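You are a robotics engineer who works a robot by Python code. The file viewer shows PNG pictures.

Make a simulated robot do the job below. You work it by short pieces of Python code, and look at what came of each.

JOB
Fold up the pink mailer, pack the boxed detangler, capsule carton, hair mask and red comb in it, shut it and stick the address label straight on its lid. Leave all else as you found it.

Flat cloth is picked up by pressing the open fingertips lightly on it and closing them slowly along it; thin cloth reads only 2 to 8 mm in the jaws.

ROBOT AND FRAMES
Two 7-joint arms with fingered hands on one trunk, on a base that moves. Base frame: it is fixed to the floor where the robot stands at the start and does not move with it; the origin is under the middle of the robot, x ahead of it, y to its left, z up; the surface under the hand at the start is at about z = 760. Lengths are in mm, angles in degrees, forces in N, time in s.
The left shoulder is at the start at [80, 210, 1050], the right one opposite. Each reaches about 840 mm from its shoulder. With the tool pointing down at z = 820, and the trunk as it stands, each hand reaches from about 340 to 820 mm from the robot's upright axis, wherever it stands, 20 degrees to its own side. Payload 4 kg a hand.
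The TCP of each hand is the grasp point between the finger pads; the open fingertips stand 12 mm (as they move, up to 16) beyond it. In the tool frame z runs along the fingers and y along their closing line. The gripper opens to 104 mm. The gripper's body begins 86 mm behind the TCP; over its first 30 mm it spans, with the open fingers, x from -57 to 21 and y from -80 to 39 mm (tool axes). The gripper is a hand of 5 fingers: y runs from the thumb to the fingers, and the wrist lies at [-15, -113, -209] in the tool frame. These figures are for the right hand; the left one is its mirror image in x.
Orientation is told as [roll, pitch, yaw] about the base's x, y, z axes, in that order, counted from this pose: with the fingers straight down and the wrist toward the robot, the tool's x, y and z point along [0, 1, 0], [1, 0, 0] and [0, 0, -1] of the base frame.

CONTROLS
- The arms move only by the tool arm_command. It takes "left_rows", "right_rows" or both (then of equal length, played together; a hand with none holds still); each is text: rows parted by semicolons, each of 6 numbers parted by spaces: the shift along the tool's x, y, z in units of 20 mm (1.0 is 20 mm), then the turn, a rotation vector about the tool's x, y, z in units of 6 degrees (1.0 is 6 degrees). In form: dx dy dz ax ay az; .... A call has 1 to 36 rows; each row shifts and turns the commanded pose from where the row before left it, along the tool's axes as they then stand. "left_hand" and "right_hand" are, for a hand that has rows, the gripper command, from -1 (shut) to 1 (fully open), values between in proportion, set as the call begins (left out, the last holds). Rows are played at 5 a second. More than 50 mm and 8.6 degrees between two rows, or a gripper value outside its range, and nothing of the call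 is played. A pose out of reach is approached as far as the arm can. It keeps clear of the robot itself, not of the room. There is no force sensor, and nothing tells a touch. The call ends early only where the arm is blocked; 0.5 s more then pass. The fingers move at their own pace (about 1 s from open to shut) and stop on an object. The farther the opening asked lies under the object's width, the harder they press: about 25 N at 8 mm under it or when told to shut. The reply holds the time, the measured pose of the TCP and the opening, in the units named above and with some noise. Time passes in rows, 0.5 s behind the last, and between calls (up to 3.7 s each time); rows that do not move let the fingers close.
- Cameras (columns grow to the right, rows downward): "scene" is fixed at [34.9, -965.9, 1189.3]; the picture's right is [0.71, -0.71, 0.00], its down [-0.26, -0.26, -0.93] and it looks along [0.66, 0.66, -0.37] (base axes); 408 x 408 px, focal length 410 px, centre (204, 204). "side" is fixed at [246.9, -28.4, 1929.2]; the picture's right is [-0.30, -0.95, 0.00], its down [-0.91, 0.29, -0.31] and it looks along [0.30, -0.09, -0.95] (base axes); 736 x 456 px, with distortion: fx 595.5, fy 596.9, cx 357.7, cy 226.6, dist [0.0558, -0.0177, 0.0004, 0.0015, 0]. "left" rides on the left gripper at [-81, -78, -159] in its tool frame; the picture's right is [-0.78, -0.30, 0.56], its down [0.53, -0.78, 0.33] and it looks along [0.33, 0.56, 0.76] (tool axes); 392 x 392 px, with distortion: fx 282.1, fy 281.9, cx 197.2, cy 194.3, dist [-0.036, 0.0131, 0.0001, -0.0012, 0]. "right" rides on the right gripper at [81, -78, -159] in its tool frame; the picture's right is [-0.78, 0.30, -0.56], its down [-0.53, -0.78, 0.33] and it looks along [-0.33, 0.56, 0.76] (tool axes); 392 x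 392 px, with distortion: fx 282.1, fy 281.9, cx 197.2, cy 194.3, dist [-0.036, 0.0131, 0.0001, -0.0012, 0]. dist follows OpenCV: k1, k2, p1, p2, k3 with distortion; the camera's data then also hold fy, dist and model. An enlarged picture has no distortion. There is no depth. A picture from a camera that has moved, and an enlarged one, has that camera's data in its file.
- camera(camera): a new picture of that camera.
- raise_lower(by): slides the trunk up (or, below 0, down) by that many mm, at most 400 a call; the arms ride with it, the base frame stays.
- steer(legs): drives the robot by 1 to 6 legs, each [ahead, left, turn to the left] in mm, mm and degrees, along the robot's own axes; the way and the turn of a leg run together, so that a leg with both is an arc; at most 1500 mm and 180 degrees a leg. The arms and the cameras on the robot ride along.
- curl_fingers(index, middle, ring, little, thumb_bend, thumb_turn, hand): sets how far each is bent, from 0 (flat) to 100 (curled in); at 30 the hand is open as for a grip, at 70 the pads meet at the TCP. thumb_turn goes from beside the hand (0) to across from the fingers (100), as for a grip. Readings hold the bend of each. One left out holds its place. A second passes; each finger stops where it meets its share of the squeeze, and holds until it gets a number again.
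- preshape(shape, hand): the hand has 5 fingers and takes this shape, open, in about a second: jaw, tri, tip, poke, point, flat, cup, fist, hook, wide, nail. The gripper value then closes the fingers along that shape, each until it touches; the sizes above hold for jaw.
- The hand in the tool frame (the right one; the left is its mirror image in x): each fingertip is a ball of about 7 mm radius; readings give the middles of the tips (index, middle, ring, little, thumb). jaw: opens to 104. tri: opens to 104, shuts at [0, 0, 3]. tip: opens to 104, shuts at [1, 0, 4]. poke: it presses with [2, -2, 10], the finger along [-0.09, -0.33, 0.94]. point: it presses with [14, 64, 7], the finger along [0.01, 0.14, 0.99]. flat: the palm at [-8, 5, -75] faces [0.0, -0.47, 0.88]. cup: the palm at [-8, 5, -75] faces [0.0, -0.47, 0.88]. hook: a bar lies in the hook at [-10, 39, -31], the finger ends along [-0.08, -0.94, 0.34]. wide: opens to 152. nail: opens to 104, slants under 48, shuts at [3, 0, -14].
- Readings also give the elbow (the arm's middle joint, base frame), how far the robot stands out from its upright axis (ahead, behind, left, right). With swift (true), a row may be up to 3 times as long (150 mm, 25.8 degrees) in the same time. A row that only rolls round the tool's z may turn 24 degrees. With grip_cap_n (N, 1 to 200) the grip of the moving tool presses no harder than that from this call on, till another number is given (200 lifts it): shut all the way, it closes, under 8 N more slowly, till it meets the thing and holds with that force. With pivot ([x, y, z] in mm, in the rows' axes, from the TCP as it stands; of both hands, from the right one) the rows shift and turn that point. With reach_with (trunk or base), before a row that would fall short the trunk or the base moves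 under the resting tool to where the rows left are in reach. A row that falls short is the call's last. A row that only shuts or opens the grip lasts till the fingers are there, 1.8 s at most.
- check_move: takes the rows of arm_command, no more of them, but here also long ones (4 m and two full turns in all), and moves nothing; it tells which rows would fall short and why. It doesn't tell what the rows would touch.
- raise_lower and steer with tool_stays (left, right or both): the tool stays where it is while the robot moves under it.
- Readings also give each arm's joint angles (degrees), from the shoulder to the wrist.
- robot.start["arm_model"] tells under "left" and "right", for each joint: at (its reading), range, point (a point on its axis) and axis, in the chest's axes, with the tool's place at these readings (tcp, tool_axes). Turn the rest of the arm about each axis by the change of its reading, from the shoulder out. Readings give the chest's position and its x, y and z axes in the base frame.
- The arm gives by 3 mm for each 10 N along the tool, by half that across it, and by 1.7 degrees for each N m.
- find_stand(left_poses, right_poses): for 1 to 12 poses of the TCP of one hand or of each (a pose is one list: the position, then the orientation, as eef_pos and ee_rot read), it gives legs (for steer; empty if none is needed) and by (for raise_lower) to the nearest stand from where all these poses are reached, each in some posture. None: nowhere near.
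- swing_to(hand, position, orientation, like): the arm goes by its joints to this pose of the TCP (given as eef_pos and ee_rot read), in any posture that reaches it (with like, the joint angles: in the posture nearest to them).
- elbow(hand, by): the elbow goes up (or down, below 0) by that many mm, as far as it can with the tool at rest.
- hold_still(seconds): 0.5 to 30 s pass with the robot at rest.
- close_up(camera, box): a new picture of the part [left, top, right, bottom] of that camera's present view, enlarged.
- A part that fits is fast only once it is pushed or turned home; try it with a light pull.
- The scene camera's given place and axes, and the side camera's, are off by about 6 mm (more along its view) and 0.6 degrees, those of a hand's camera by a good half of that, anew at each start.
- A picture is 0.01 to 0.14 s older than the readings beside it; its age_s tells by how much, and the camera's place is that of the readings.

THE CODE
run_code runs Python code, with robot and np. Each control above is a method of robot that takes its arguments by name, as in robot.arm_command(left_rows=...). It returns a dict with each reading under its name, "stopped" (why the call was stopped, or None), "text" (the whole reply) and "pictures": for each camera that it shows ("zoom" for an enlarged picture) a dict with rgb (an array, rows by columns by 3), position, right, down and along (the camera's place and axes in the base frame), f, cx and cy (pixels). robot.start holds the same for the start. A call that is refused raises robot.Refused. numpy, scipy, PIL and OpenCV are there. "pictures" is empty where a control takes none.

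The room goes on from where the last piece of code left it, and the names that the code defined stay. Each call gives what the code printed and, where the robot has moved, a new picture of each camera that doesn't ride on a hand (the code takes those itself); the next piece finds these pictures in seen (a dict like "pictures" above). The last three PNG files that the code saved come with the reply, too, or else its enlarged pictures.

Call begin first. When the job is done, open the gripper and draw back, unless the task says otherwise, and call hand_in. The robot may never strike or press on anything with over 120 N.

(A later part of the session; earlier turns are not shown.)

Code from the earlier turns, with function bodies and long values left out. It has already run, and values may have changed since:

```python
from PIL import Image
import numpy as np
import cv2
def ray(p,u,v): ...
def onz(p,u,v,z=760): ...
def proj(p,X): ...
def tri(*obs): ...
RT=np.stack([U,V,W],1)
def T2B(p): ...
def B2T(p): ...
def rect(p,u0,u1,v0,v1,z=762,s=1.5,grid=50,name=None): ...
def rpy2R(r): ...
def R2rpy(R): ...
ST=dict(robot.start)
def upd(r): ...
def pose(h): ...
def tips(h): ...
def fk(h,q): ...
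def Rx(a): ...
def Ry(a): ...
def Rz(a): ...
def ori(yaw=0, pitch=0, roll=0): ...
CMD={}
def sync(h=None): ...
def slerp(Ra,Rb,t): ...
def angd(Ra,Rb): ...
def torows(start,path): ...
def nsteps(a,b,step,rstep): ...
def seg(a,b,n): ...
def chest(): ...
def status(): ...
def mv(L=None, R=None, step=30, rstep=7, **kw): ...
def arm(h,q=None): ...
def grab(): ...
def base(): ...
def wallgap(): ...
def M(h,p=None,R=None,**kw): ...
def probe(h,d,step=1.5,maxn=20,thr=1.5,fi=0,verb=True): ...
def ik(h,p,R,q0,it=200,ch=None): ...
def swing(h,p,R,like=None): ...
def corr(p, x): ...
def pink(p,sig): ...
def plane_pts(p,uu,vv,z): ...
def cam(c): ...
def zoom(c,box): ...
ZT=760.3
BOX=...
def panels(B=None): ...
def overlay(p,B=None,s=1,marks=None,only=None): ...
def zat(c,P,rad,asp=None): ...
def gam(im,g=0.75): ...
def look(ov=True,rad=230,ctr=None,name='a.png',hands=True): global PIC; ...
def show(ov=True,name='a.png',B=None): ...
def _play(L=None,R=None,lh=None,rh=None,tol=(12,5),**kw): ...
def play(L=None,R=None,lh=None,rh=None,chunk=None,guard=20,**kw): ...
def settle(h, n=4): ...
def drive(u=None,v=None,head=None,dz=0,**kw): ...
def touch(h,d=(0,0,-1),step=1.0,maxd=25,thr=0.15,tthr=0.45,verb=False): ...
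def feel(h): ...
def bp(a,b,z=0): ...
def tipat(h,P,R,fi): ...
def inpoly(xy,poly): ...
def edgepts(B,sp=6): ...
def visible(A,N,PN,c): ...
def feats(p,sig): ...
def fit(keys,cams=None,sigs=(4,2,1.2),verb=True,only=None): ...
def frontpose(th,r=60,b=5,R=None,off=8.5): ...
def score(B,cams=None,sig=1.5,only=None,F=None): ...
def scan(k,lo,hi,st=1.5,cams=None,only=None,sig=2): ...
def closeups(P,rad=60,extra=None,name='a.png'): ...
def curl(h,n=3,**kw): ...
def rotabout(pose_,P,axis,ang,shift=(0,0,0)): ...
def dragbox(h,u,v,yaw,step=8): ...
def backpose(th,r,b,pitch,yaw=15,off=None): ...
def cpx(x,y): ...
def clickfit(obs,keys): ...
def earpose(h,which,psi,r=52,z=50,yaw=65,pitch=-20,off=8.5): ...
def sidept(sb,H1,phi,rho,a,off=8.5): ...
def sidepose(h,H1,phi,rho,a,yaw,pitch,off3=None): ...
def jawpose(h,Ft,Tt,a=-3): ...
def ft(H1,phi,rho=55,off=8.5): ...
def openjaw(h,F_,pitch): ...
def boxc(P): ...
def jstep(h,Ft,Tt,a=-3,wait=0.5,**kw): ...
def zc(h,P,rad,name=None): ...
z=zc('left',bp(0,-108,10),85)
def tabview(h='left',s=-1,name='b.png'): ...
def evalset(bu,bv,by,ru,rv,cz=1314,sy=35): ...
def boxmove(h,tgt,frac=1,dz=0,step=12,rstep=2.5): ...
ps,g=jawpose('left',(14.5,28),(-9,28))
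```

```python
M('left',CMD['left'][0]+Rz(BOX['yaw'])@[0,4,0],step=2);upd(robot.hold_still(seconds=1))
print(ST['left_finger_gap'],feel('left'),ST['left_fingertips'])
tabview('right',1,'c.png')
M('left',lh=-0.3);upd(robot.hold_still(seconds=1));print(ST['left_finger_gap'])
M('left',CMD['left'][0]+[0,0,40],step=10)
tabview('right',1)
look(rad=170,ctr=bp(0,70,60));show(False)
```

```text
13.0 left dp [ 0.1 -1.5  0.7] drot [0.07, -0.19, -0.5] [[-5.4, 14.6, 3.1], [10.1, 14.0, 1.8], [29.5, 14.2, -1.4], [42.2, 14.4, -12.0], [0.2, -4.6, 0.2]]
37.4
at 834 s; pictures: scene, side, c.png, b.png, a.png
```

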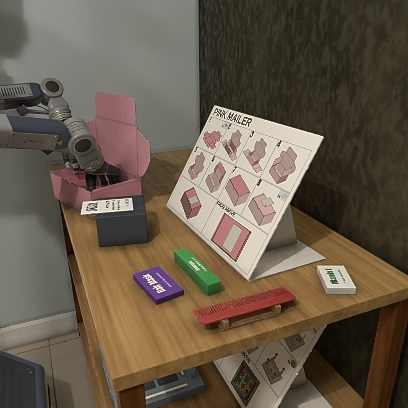

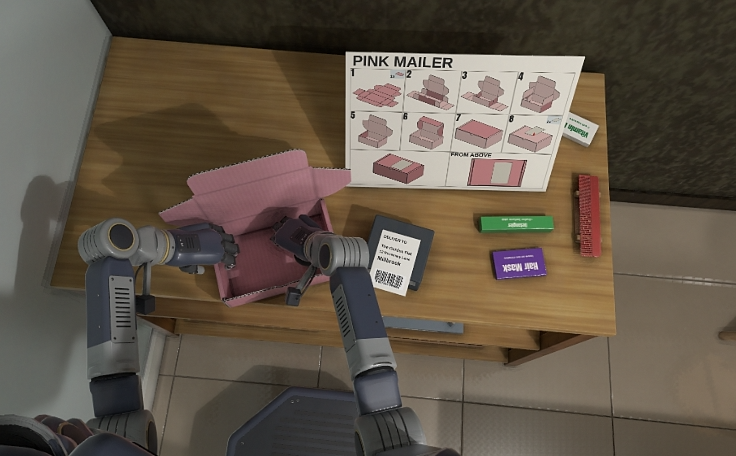

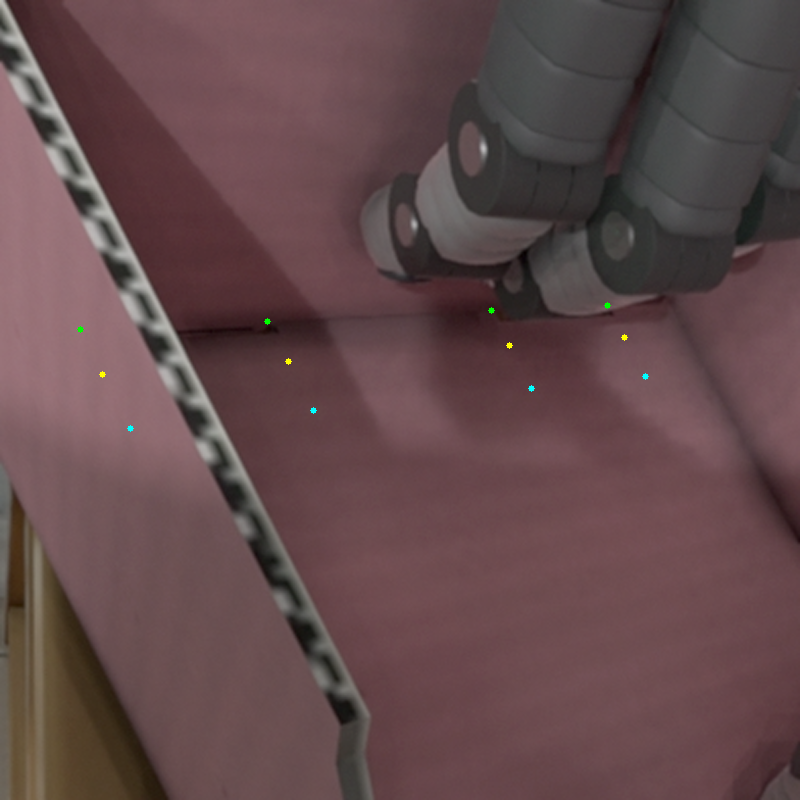

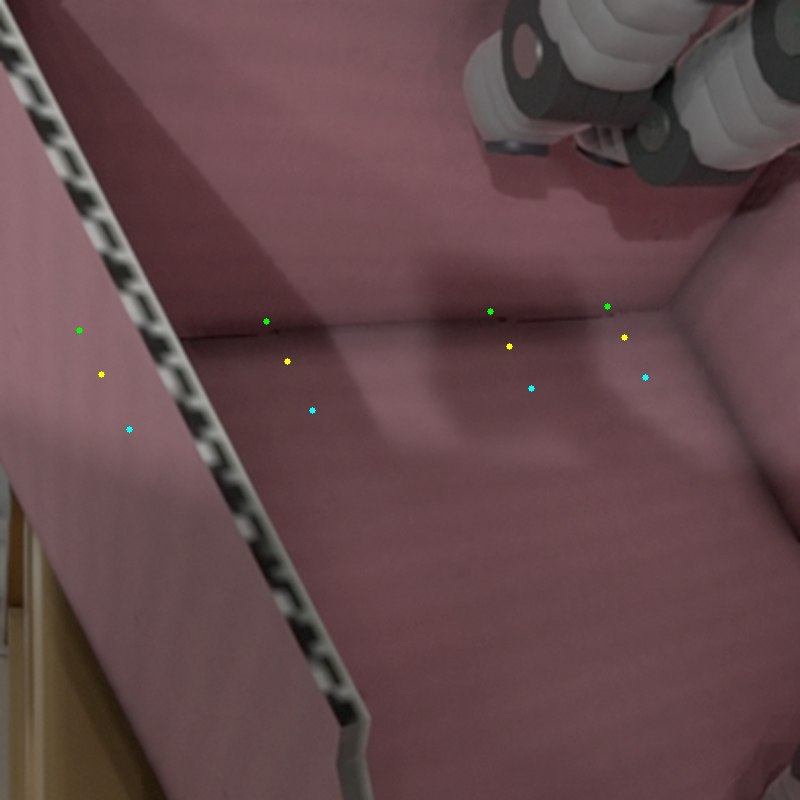

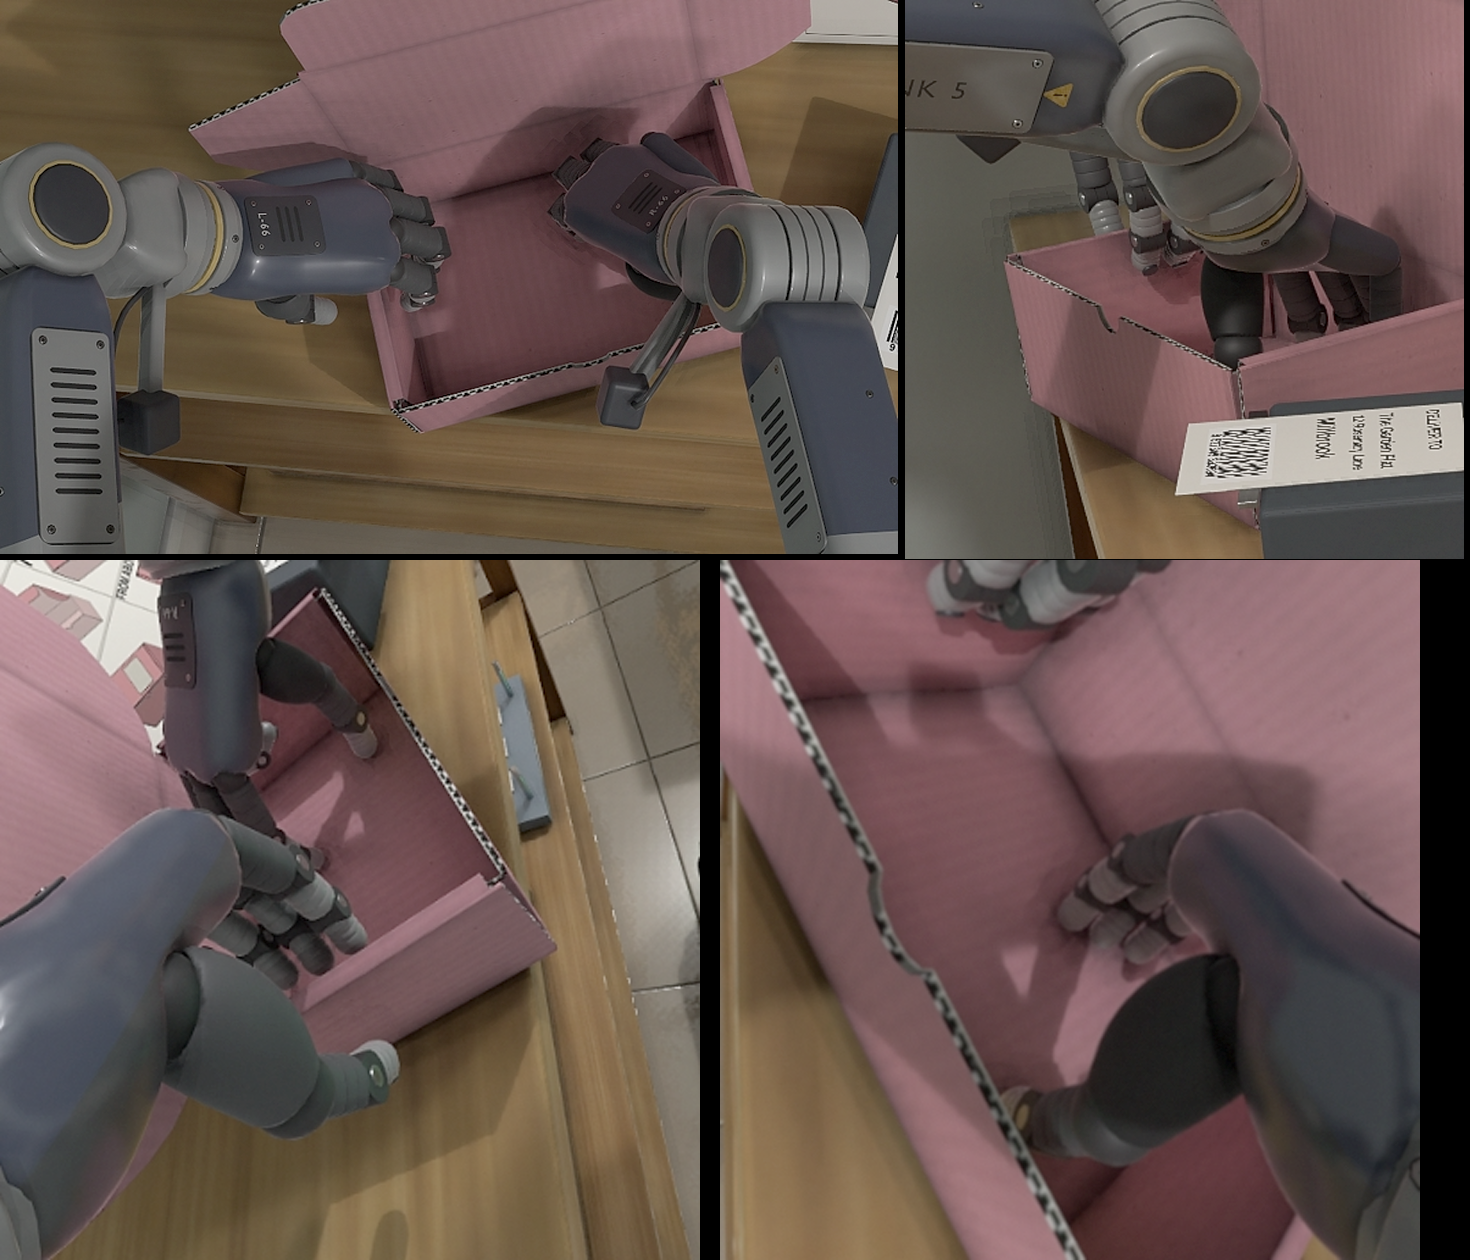

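```python
ps,g=jawpose('left',(17,54),(-7,54),a=-8)
M('left',ps[0],ps[1],step=10)
M('left',lh=-1);upd(robot.hold_still(seconds=1));print(ST['left_finger_gap'],feel('left'))
M('right',CMD['right'][0]+[-3,0,25],step=10)
M('right',CMD['right'][0]+[-15,-10,120],step=25)
M('right',[430,0,990],ori(30,-5),step=30)
look(True,rad=240);fit(['u','v','yaw'],sigs=(4,2,1.2));show();status()
```

```text
2.4 left dp [-1.5  1.  -0.2] drot [0.17, -0.15, -0.4]
{'u': 546.9, 'v': 260.8, 'yaw': 24.8} score 1196
left p [492.9 357.9 818.3] err [ 0.1  0.2 -0.8] 0.2 elb [ 172.6  397.9 1015.3] q [ 42  10 -28  80  41 -85 -85] gap 2.9
right p [430.   -0.8 990.8] err [ 0.  -0.8  0.8] 0.2 elb [ 126.2  -57.2 1015.3] q [-33  -2  34 128  18 -98 -25] gap 65.5
at 844 s; pictures: scene, side, a.png
```

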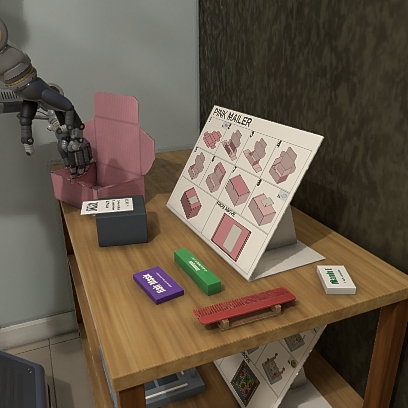

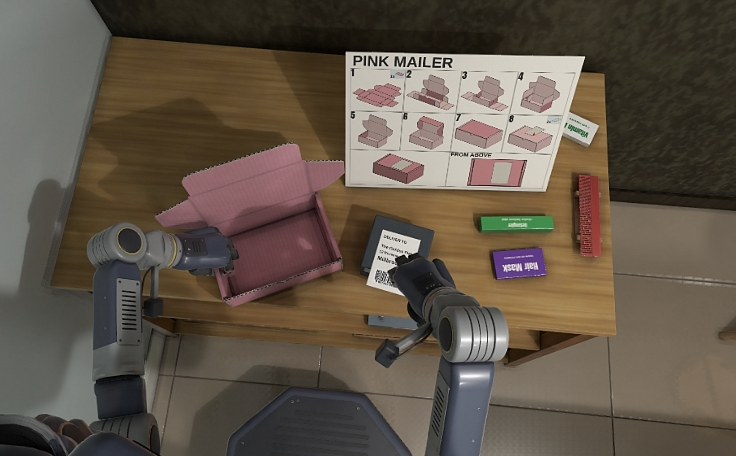

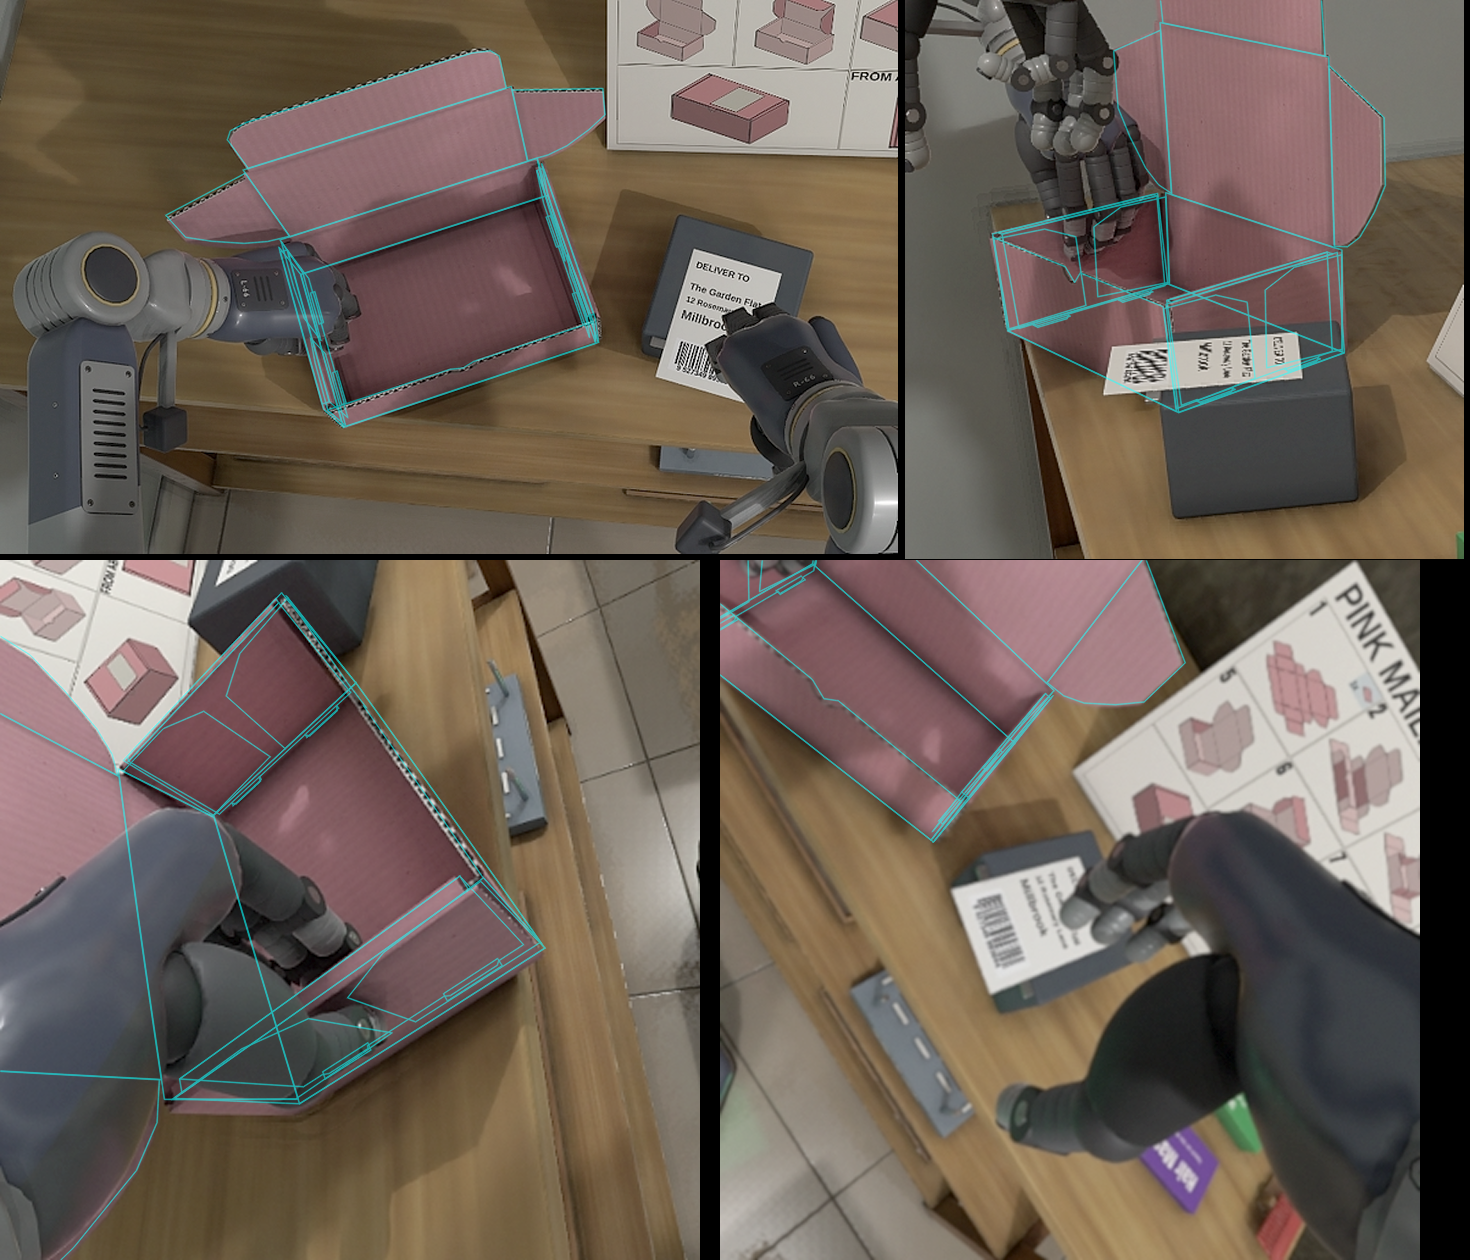

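```python
boxmove('left',(552,285,0),1)
print(feel('left'),wallgap())
M('left',lh=-0.4);upd(robot.hold_still(seconds=0.6))
M('left',CMD['left'][0]+[-3,0,70],step=15)
M('left',[420,400,930],ori(-50,-5),step=30)
M('right',[400,-100,990],ori(0,-5),step=30)
look(True,rad=240);fit(['u','v','yaw'],sigs=(4,2,1.2));fit(['F','B','lid','tuck','lidL','lidR'],sigs=(2,1.2));show();status()
ZS=zat('side',[700,-290,770],190);ZC=zat('scene',[700,-290,770],220)
Image.fromarray(np.hstack([cv2.resize(gam(ZS['rgb']),None,fx=1.5,fy=1.5,interpolation=cv2.INTER_CUBIC)[:680],cv2.resize(gam(ZC['rgb']),(680,680),interpolation=cv2.INTER_CUBIC)])).save('b.png')
```

```text
left dp [-0.1  0.9  0. ] drot [0.21, 0.09, 0.09] 141.18079625017413
{'u': 559.7, 'v': 287.0, 'yaw': 4.3} score 1033
{'F': 89.7, 'B': 87.3, 'lid': -0.1, 'tuck': 1.6, 'lidL': 1.0, 'lidR': 11.2} score 1141
left p [418.9 400.  930.2] err [-1.1  0.   0.2] 0.2 elb [ 134.4  352.4 1014.9] q [  53   -1  -24  114   32 -103  -68] gap 31.2
right p [ 401.8 -100.   990.6] err [1.8 0.  0.6] 0.2 elb [  65.7  -77.3 1028.6] q [-27 -14  44 135  17 -92  -8] gap 65.5
at 854 s; pictures: scene, side, a.png, b.png
```

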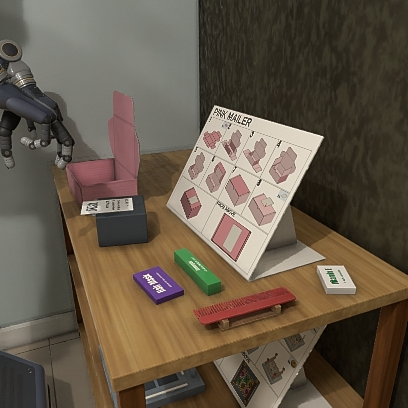

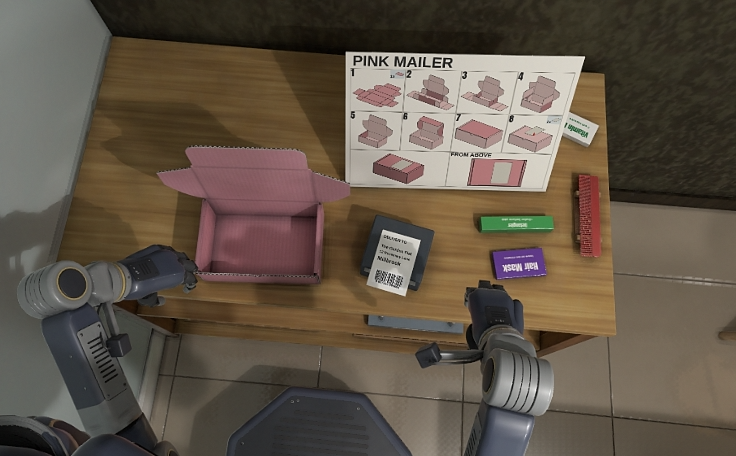

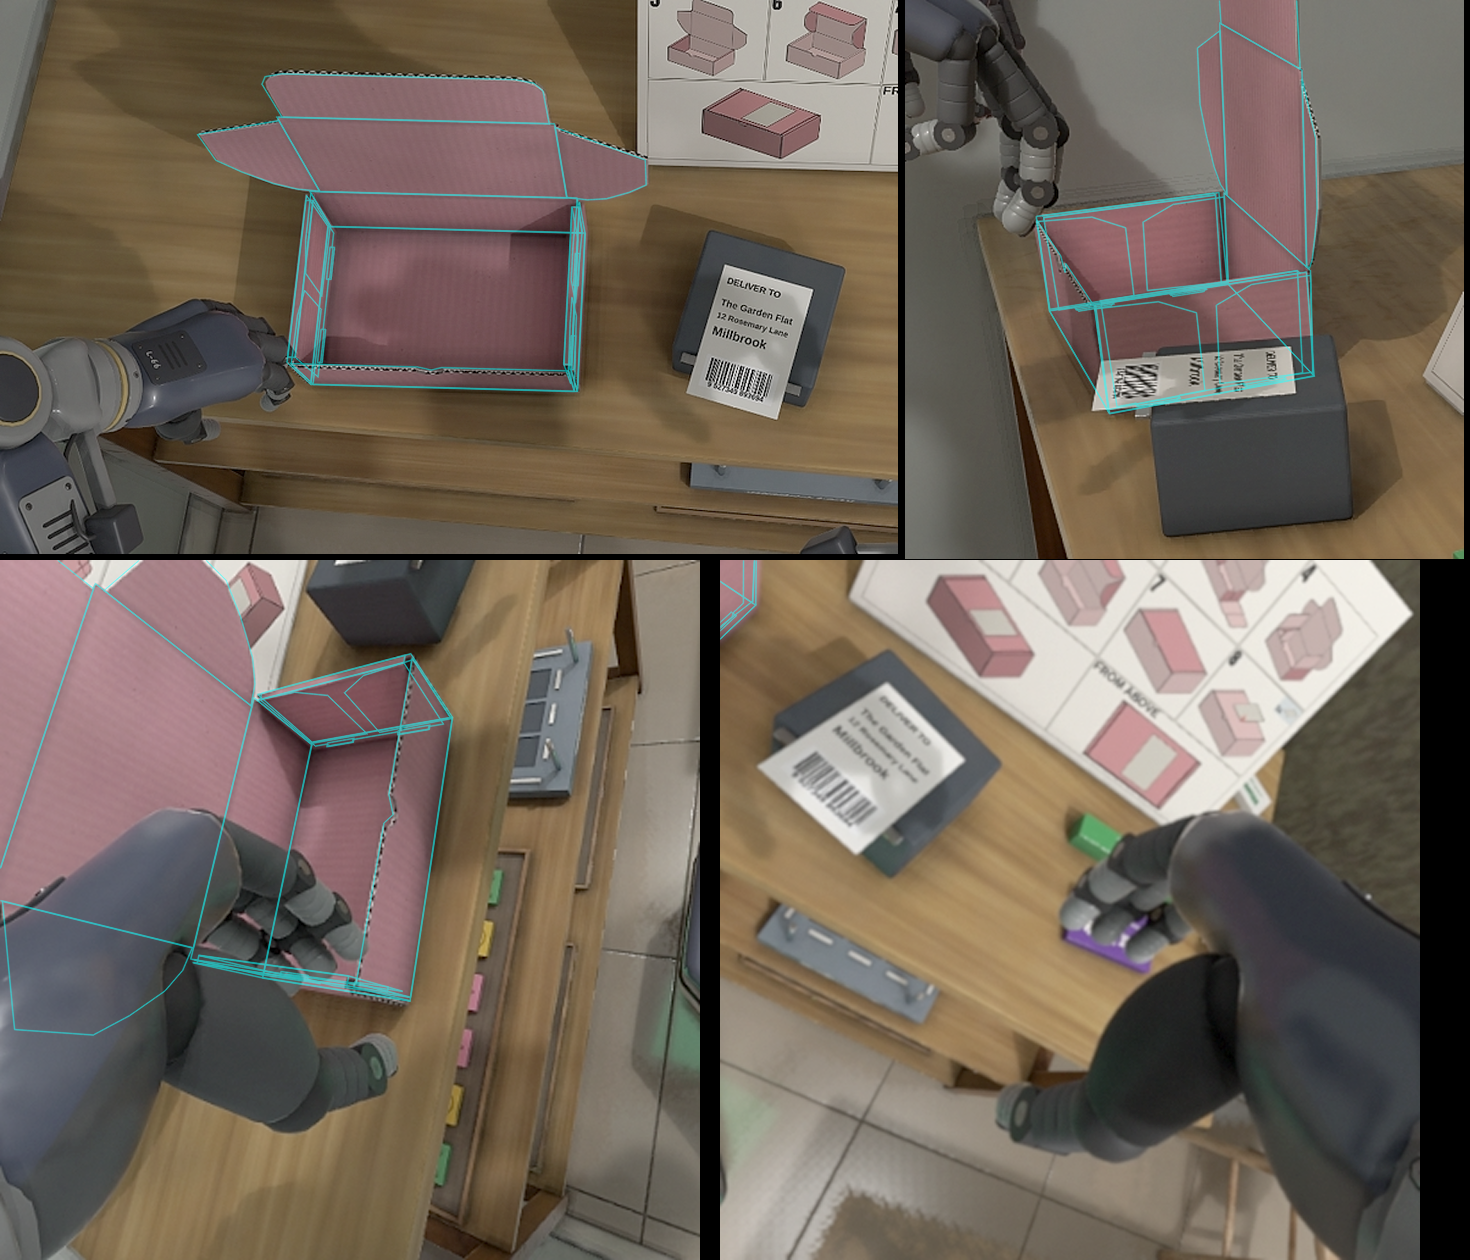

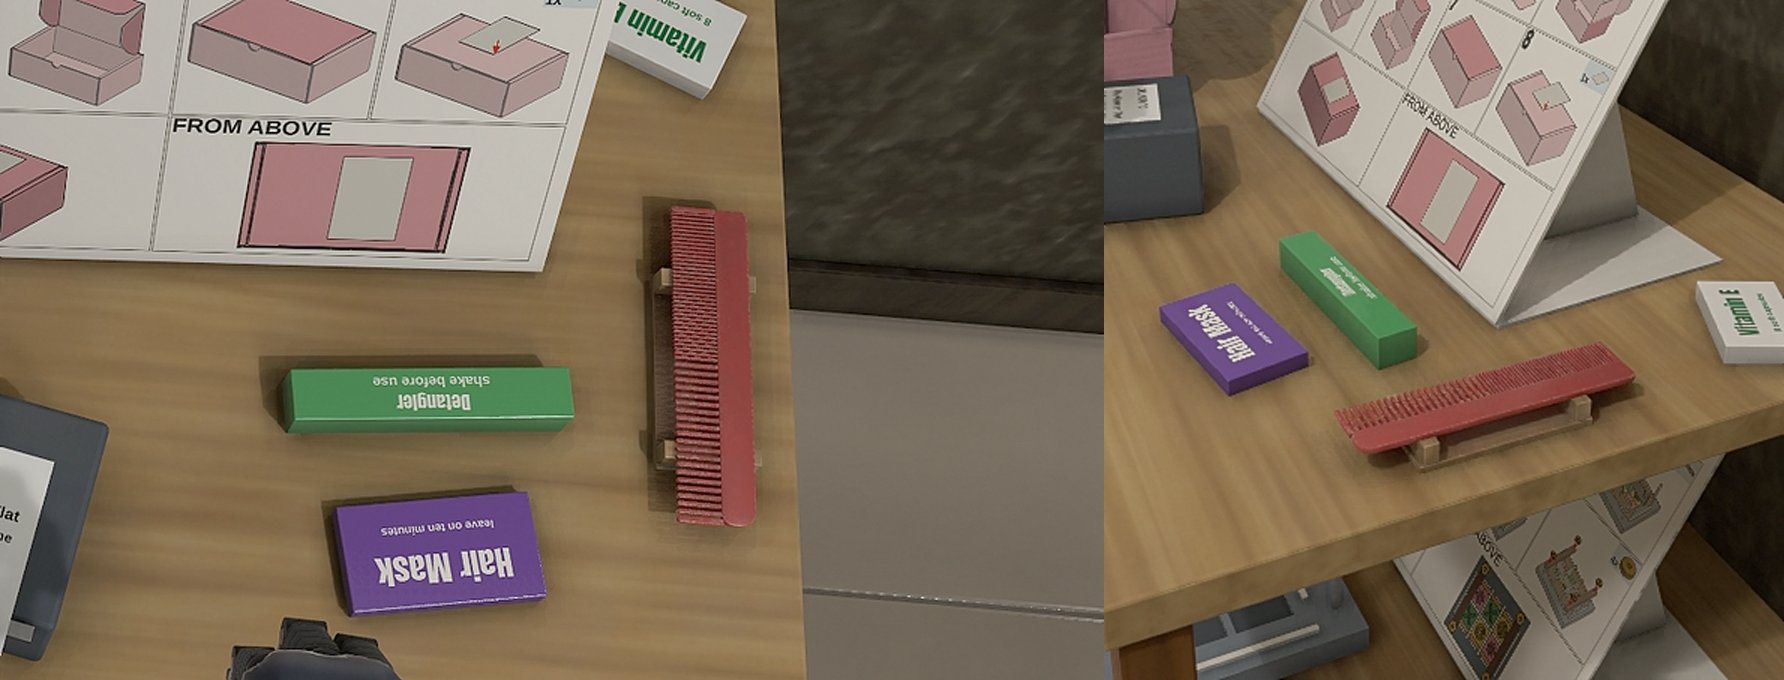

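```python
def t2(a,b):
    X,e=tri((ZS,a[0]/1.5,a[1]/1.5),(ZC,(b[0]-1104)*408/680,b[1]*408/680));return np.round(B2T(X),1),e
print(ZS['rgb'].shape,ZC['rgb'].shape)
for n,L_ in {'det':[((289,369),(1312,231)),((571,368),(1417,330)),((574,417),(1380,343)),((291,419),(1280,240))],
 'mask':[((338,507),(1232,283)),((528,492),(1308,350)),((546,597),(1229,381)),((354,612),(1160,307))],
 'comb':[((671,208),(1603,343)),((747,211),(1640,374)),((757,525),(1358,453)),((677,523),(1336,410))]}.items():
    print(n,[t2(*o) for o in L_])
VS=zat('side',[880,-350,775],70);VC=zat('scene',[880,-350,775],90)
Image.fromarray(np.hstack([gam(VS['rgb']),cv2.resize(gam(VC['rgb']),(456,456),interpolation=cv2.INTER_CUBIC)])).save('b.png');print(VS['rgb'].shape,VC['rgb'].shape)
z=zoom('side',[455,145,545,200]);Image.fromarray(gam(z['rgb'])).save('c.png');CARDZ=z
closeups(np.array([690,-365,790.]),95)
```

```text
(454, 736, 3) (408, 408, 3)
det [(array([ 663.9, -146.3,  784.1]), [0.4, 0.4]), (array([ 680. , -292.3,  783.9]), [0.1, 0.1]), (array([ 654. , -294.4,  782.3]), [0.1, 0.1]), (array([ 638. , -148.7,  783.1]), [0.5, 0.5])]
mask [(array([ 595. , -176.2,  773.5]), [0.6, 0.6]), (array([ 614. , -273.4,  774.4]), [0.6, 0.6]), (array([ 560. , -283.4,  772.7]), [1.0, 1.0]), (array([ 541.6, -186.3,  772.8]), [0.4, 0.4])]
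comb [(array([ 778.9, -346.7,  781.4]), [1.4, 1.4]), (array([ 779.4, -385.7,  784.3]), [0.9, 0.9]), (array([ 603.6, -386.4,  783.8]), [1.2, 1.2]), (array([ 603.6, -346.9,  782.7]), [1.5, 1.5])]
Traceback (most recent call last):
  File "code113", line 9, in <module>
    Image.fromarray(np.hstack([gam(VS['rgb']),cv2.resize(gam(VC['rgb']),(456,456),interpolation=cv2.INTER_CUBIC)])).save('b.png');print(VS['rgb'].shape,VC['rgb'].shape)
                    ~~~~~~~~~^^^^^^^^^^^^^^^^^^^^^^^^^^^^^^^^^^^^^^^^^^^^^^^^^^^^^^^^^^^^^^^^^^^^^^^^^^^^^^^^^^^^^
ValueError: all the input array dimensions except for the concatenation axis must match exactly, but along dimension 0, the array at index 0 has size 454 and the array at index 1 has size 456
at 854 s; pictures: 1312_zoom.png, 1313_zoom.png
```

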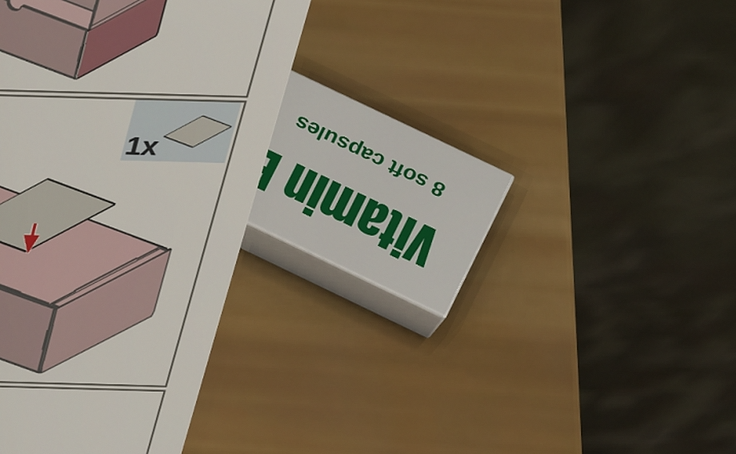

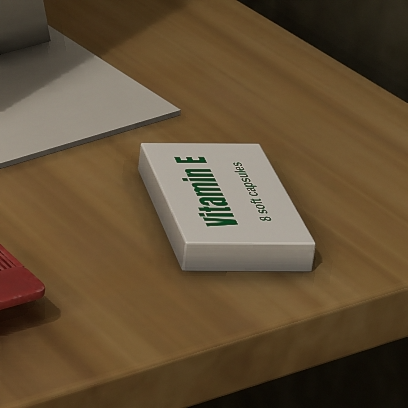

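```python
for a,b in [((514,177),(315,243)),((445,317),(184,243)),((429,337),(182,270))]:
    X,e=tri((VS,*a),(VC,*b));print(np.round(B2T(X),1),e)
for b in [(141,144),(260,144),(315,243),(184,243)]: print(B2T(onz(VC,b[0],b[1],774)))
S0=cam('side');C0=cam('scene')
for a,b in [((585,57),(323,137)),((546,191),(248,280)),((346,186),(166,207)),((346,52),(213,105))]:
    X,e=tri((S0,*a),(C0,*b));print('card',np.round(B2T(X),1),e)
print('foot',B2T(onz(VC,181,112,762)),B2T(onz(VC,0,165,762)))
z=zoom('side',[455,145,545,200]);Image.fromarray(gam(z['rgb'])).save('c.png');CARDZ=z
closeups(np.array([690,-365,790.]),85)
```

```text
[ 900.6 -391.5  775.8] [0.7, 0.7]
[ 853.5 -370.8  775.6] [0.0, 0.0]
[ 853.8 -371.1  762.8] [0.3, 0.3]
[ 886.6 -298.8  774. ]
[ 934.7 -319.1  774. ]
[ 903.7 -389.2  774. ]
[ 855.3 -368.9  774. ]
card [ 889.3 -271.  1026.5] [0.0, 0.0]
card [ 740.4 -282.9  768.1] [0.1, 0.1]
card [710.3 135.9 762.3] [1.1, 1.1]
card [ 856.   147.7 1027.8] [1.6, 1.6]
foot [ 934.9 -266.2  762. ] [ 831.4 -273.3  762. ]
at 854 s; pictures: c.png, a.png
```

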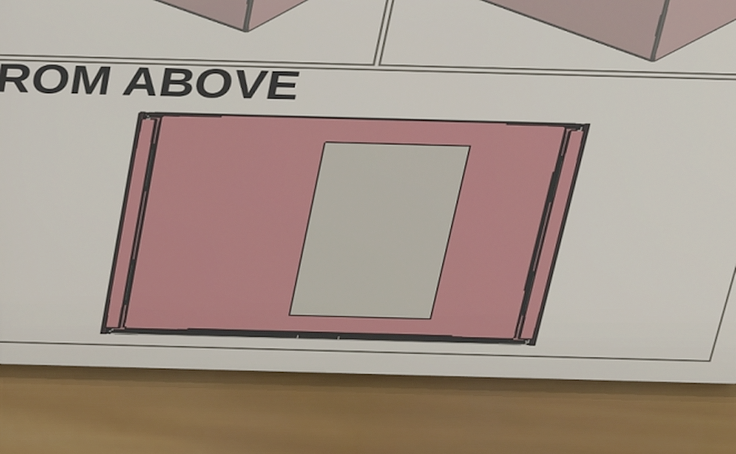

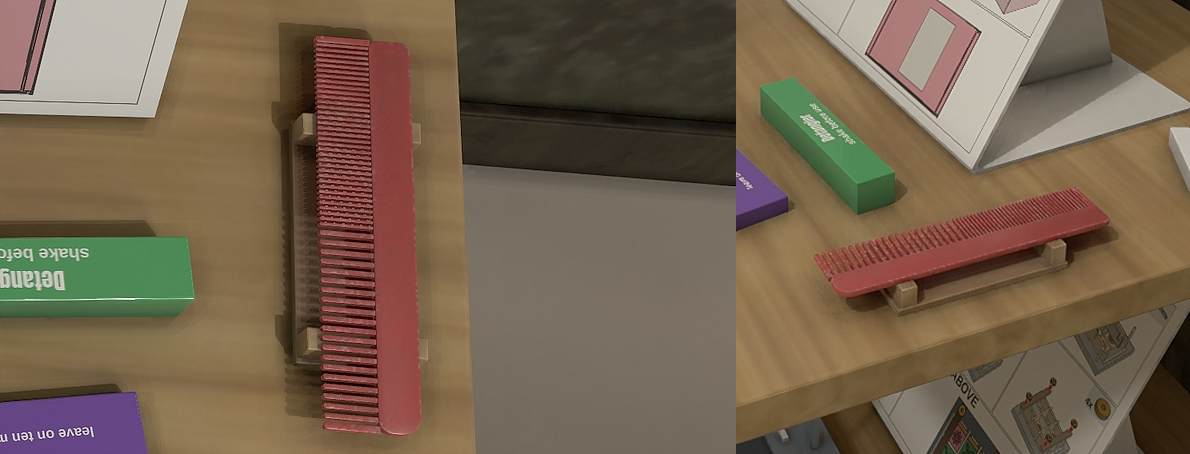

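```python
IT={'det':(659,-220.4,6.3),'mask':(577.7,-229.8,10.9),'cap':(893,-346,-23.7),'comb':(691,-366.5,90)}
def tryik(h,p,R,ru,rv,cz,head=0):
    ch=(np.array([ru,rv,cz]),Rz(head));best=None
    s=1 if h=='right' else -1
    for q0 in ([-33,-2,34,100,18,-80,-25],[-20,44,15,45,25,-90,-60],[-10,60,15,30,25,-70,-60]):
        q0=np.array(q0)*[s,1,s,1,s,1,1]
        q,e=ik(h,p,R,q0,ch=ch)
        if best is None or e<best[1]-0.3: best=(q,e)
    return np.round(best[0]).astype(int).tolist(),round(best[1],1)
for ru,rv,cz in [(135,-220,1314),(135,-220,1200),(135,-220,1100),(135,-220,1000)]:
    for roll in (0,-15,15):
        print(ru,rv,cz,roll,tryik('right',[893,-346,770],ori(66.3,0,roll),ru,rv,cz), (np.array([893,-346,770])+ori(66.3,0,roll)@[-15,-113,-209]))
print('det',tryik('right',[659,-220,775],ori(6,0),90,0,1314),'comb',tryik('right',[685,-366,780],ori(90,0),110,-200,1314))
print(robot.find_stand(right_poses=[list(map(float,T2B([893,-346,770])))+list(map(float,R2rpy(RT@ori(66.3,0))))])['text'][:400])
```

```text
135 -220 1314 0 ([11, 84, 20, 2, 28, -36, -103], np.float64(425.1)) [ 861.3 -455.5  979. ]
135 -220 1314 -15 ([8, 76, 23, 2, 31, -26, -115], np.float64(333.1)) [ 811.3 -433.6  975.8]
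135 -220 1314 15 ([14, 91, 19, 2, 28, -46, -95], np.float64(505.7)) [ 910.4 -477.   968. ]
135 -220 1200 0 ([8, 89, 18, 2, 25, -47, -93], np.float64(333.3)) [ 861.3 -455.5  979. ]
135 -220 1200 -15 ([7, 79, 30, 2, 10, -38, -96], np.float64(206.5)) [ 811.3 -433.6  975.8]
135 -220 1200 15 ([13, 97, 18, 2, 26, -55, -87], np.float64(431.8)) [ 910.4 -477.   968. ]
135 -220 1100 0 ([7, 95, 16, 2, 23, -56, -85], np.float64(271.2)) [ 861.3 -455.5  979. ]
135 -220 1100 -15 ([2, 82, 15, 2, 21, -52, -88], np.float64(106.4)) [ 811.3 -433.6  975.8]
135 -220 1100 15 ([11, 104, 16, 2, 27, -63, -81], np.float64(384.5)) [ 910.4 -477.   968. ]
135 -220 1000 0 ([6, 103, 13, 2, 24, -64, -79], np.float64(240.4)) [ 861.3 -455.5  979. ]
135 -220 1000 -15 ([0, 86, 25, 4, 7, -65, -80], np.float64(0.2)) [ 811.3 -433.6  975.8]
135 -220 1000 15 ([11, 112, 16, 2, 27, -70, -75], np.float64(361.7)) [ 910.4 -477.   968. ]
det ([-20, 23, 42, 58, 3, -44, -32], np.float64(0.1)) comb ([9, 62, 14, 2, 26, -65, -118], np.float64(94.1))
legs: [[450.0, -900.0, 0.0], [0.0, 0.0, 30.0]]
by: -200.0
at 854 s; pictures: scene, side
```

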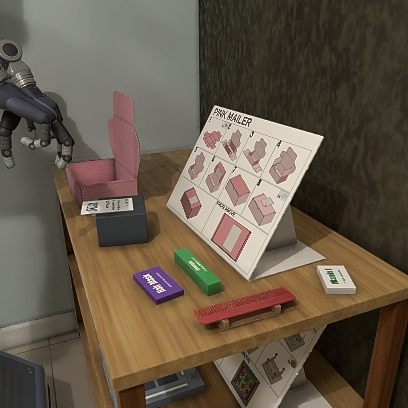

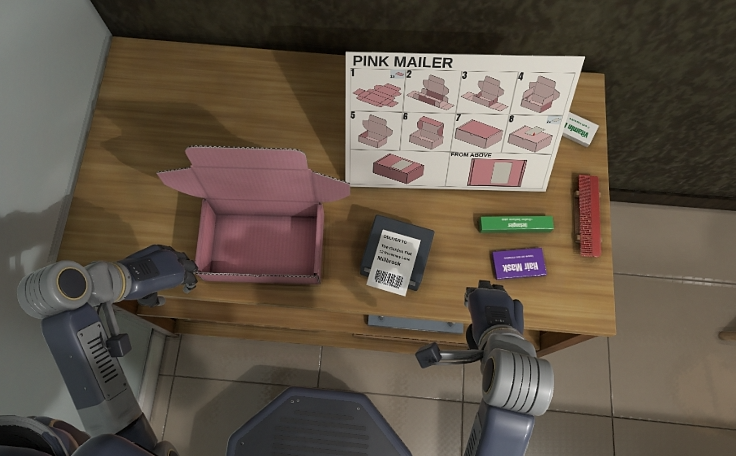

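```python
print('stool?',B2T(onz(S0,725,335,0)),B2T(onz(S0,725,335,200)))
M('left',[400,370,970],ori(-20,-5),step=30)
upd(robot.preshape(shape='jaw',hand='right'))
drive(90,0,0)
M('right',[655,-220,850],ori(6.3,0),step=30,rh=0.0);print(settle('right'));status()
closeups(np.array([659,-220,780.]),90,['right'])
```

```text
stool? [  634.5 -1069.4     0. ] [ 593.7 -952.3  200. ]
base (array([92. , -1.3,  0. ]), -0.40000000000000213) chest z 1313.4 wallgap 393
[-0.7  1.4  0.4]
left p [420.  210.2 969.2] err [ 1.2  2.6 -0.9] 0.2 elb [ 107.2  140.7 1029.4] q [ 52 -15 -30 132  14 -95 -40] gap 31.2
right p [ 654.1 -218.4  850.6] err [-0.2  0.2  0.1] 0.0 elb [ 254.7 -160.6 1027.3] q [-24  22  41  76   1 -58 -26] gap 51.9
at 863 s; pictures: scene, side, a.png
```

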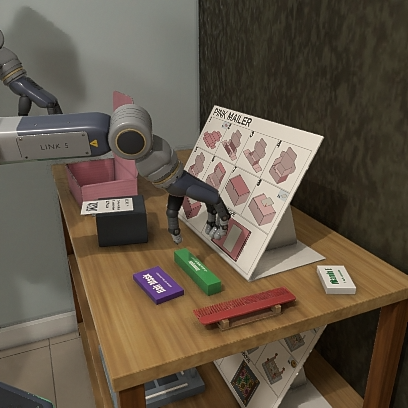

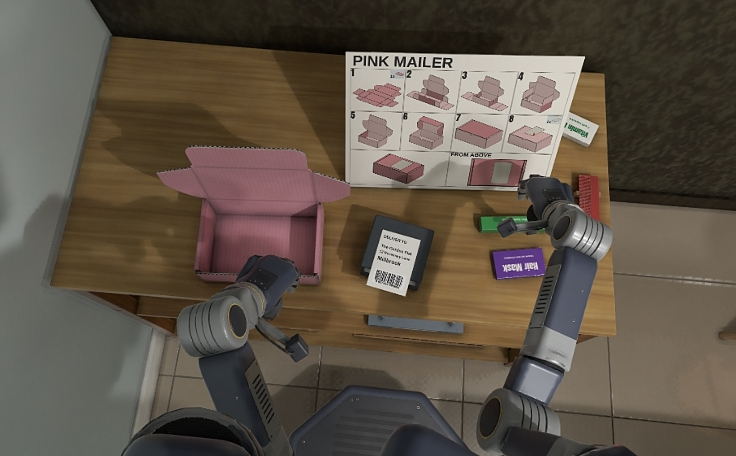

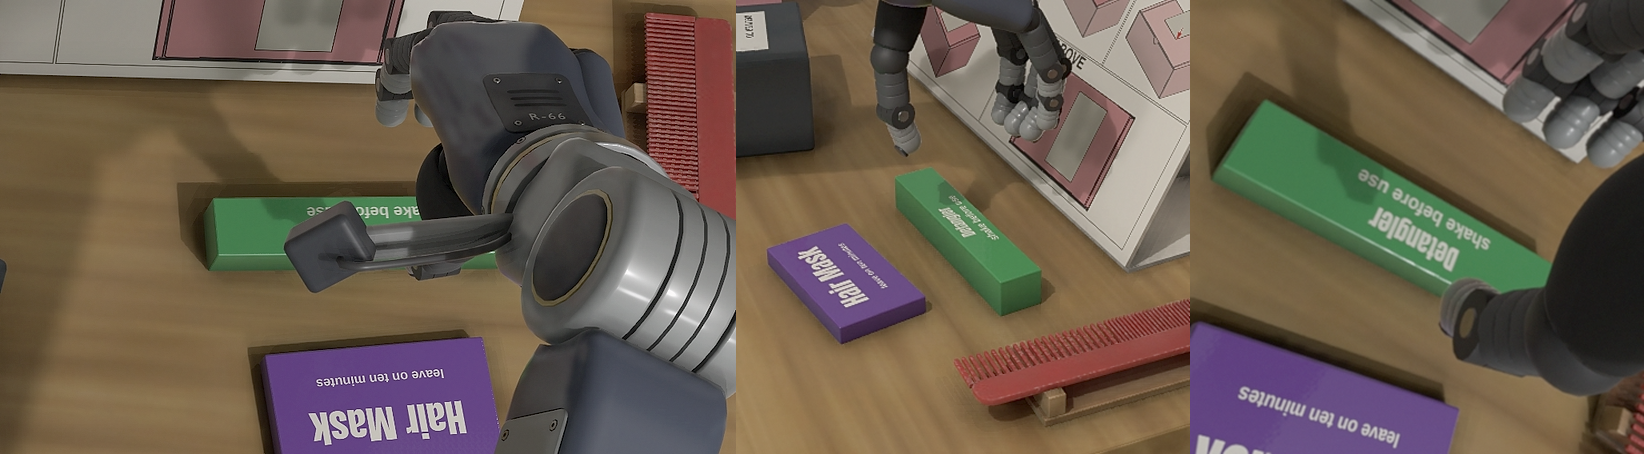

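```python
DIM={'det':(26,147,24),'mask':(54.5,99,13),'cap':(51.5,77,15),'comb':(40,176,4)}
def cub(c,yaw,dim,z0):
    return np.array([np.array([c[0],c[1],z0])+Rz(yaw)@[sa*dim[0]/2,sb*dim[1]/2,z] for z in (dim[2],0) for sa,sb in((-1,-1),(1,-1),(1,1),(-1,1))])
def drawc(p,Cs,s=2):
    im=cv2.resize(gam(np.asarray(p['rgb']).astype(np.uint8)),None,fx=s,fy=s,interpolation=cv2.INTER_CUBIC)
    for C in Cs:
        px=(proj(p,C@RT.T)+0.5)*s-0.5
        for i,j in [(0,1),(1,2),(2,3),(3,0),(0,4),(1,5),(2,6),(3,7)]:
            cv2.line(im,tuple(np.round(px[i]).astype(int).tolist()),tuple(np.round(px[j]).astype(int).tolist()),(255,255,0),1,cv2.LINE_AA)
    return im
def itemc(): return [cub(IT[k][:2],IT[k][2],DIM[k],ZT+(19 if k=='comb' else 0)) for k in IT]
Image.fromarray(drawc(cam('right'),itemc(),2.2)).save('a.png')
```

```text
at 863 s; pictures: a.png
```

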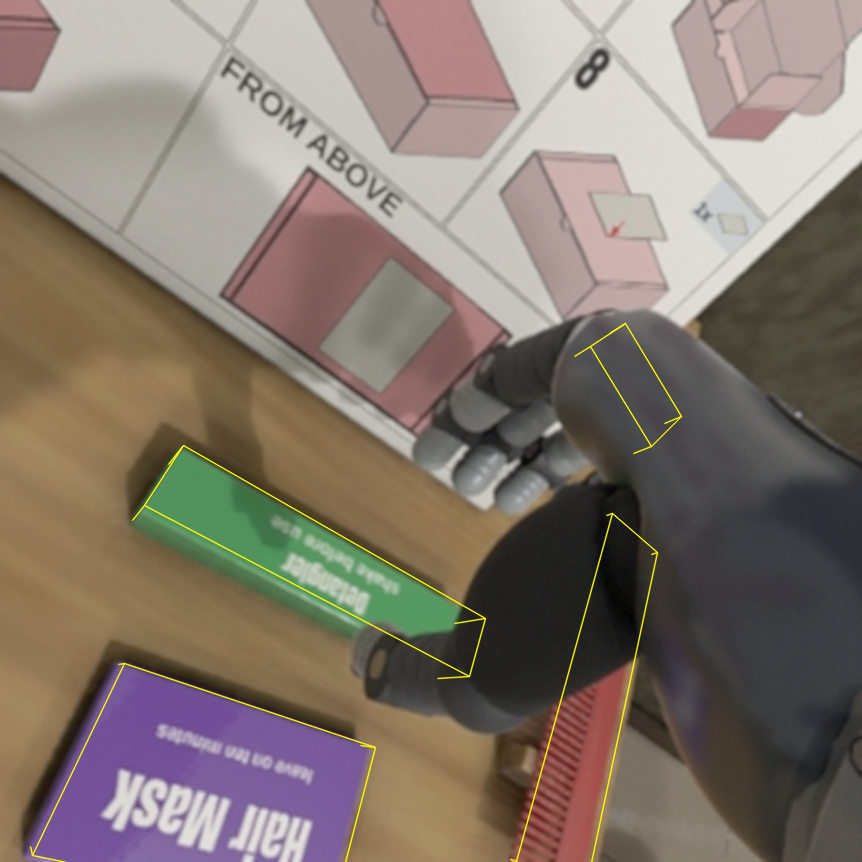

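```python
M('right',[658.5,-217.5,800],step=20);M('right',[658.5,-217.5,775],step=8);print(feel('right'))
M('right',rh=-1,grip_cap_n=15);upd(robot.hold_still(seconds=0.8));print(ST['right_finger_gap'],ST['right_fingertips'],feel('right'))
M('right',CMD['right'][0]+[0,0,24],step=8);M('right',[640,-215,850],step=20)
print(ST['right_finger_gap'])
closeups(np.array([640,-215,850.]),100,['right'])
```

```text
right dp [ 2.1 -1.5  0.3] drot [0.0, 0.0, 0.0]
19.3 [[6.4, 16.9, 4.2], [-11.4, 17.3, 4.3], [-28.4, 17.0, 0.1], [-41.7, 14.0, -13.3], [0.1, -20.0, 3.0]] right dp [ 2.1 -1.1  0.1] drot [0.01, -0.1, -0.2]
19.2
at 870 s; pictures: scene, side, a.png
```

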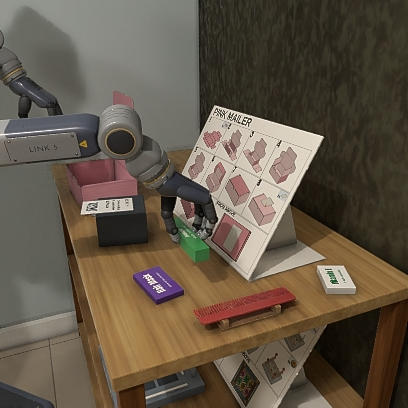

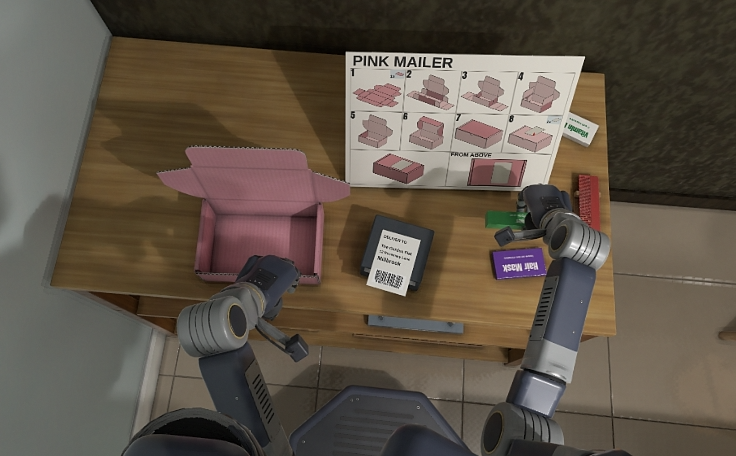

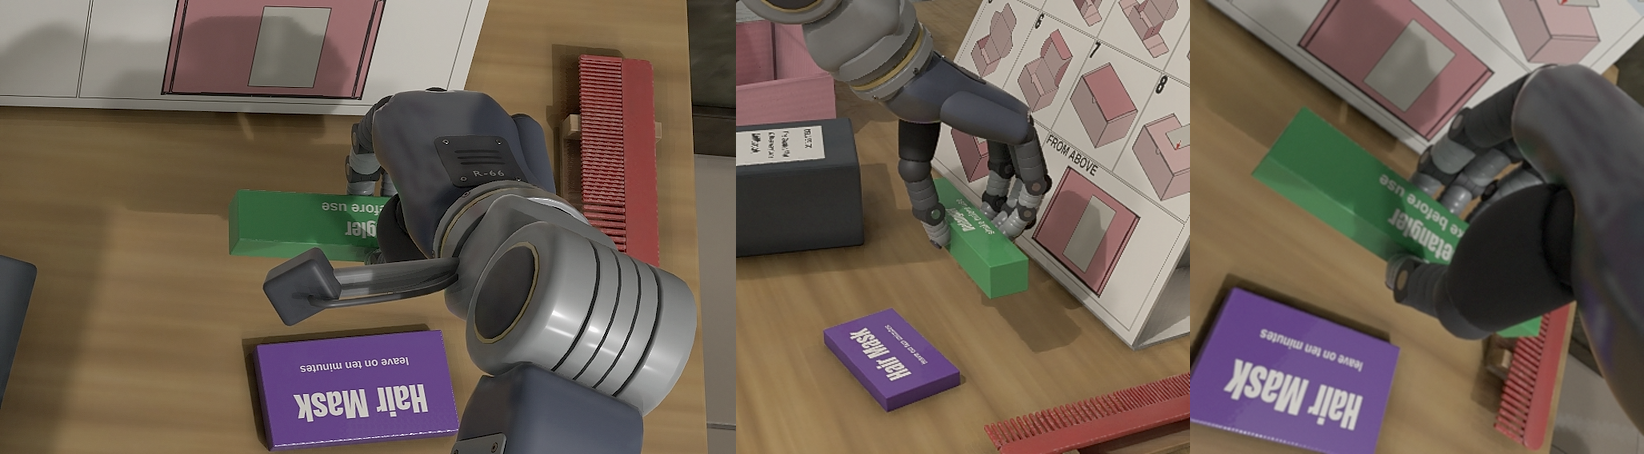

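```python
M('right',[530,-190,935],ori(4.3,0),step=30)
drive(90,180,0)
M('left',[380,500,960],ori(-35,-5),step=30);print(wallgap())
M('right',bp(-10,-100,170),ori(BOX['yaw'],0),step=30)
M('right',bp(6,3,115),ori(BOX['yaw'],0),step=25);print(settle('right'));status()
look(True,rad=200);fit(['u','v','yaw'],sigs=(3,1.5));show()
```

```text
base (array([ 87.8, 179.6,   0. ]), -0.5) chest z 1312.6 wallgap 211
81.54298368857224
[-1.8  1.  -0.6]
left p [380.4 500.  959.2] err [ 0.4  0.  -0.8] 0.3 elb [ 155.5  367.7 1012.5] q [  63   -1  -11  121   35 -113  -71] gap 31.2
right p [562.9 291.7 873.8] err [-0.7  0.2 -0.9] 0.0 elb [ 229.3   71.5 1035.3] q [-57  27  16  70 -31 -66  42] gap 18.4
{'u': 559.9, 'v': 286.3, 'yaw': 4.1} score 1332
at 881 s; pictures: scene, side, a.png
```

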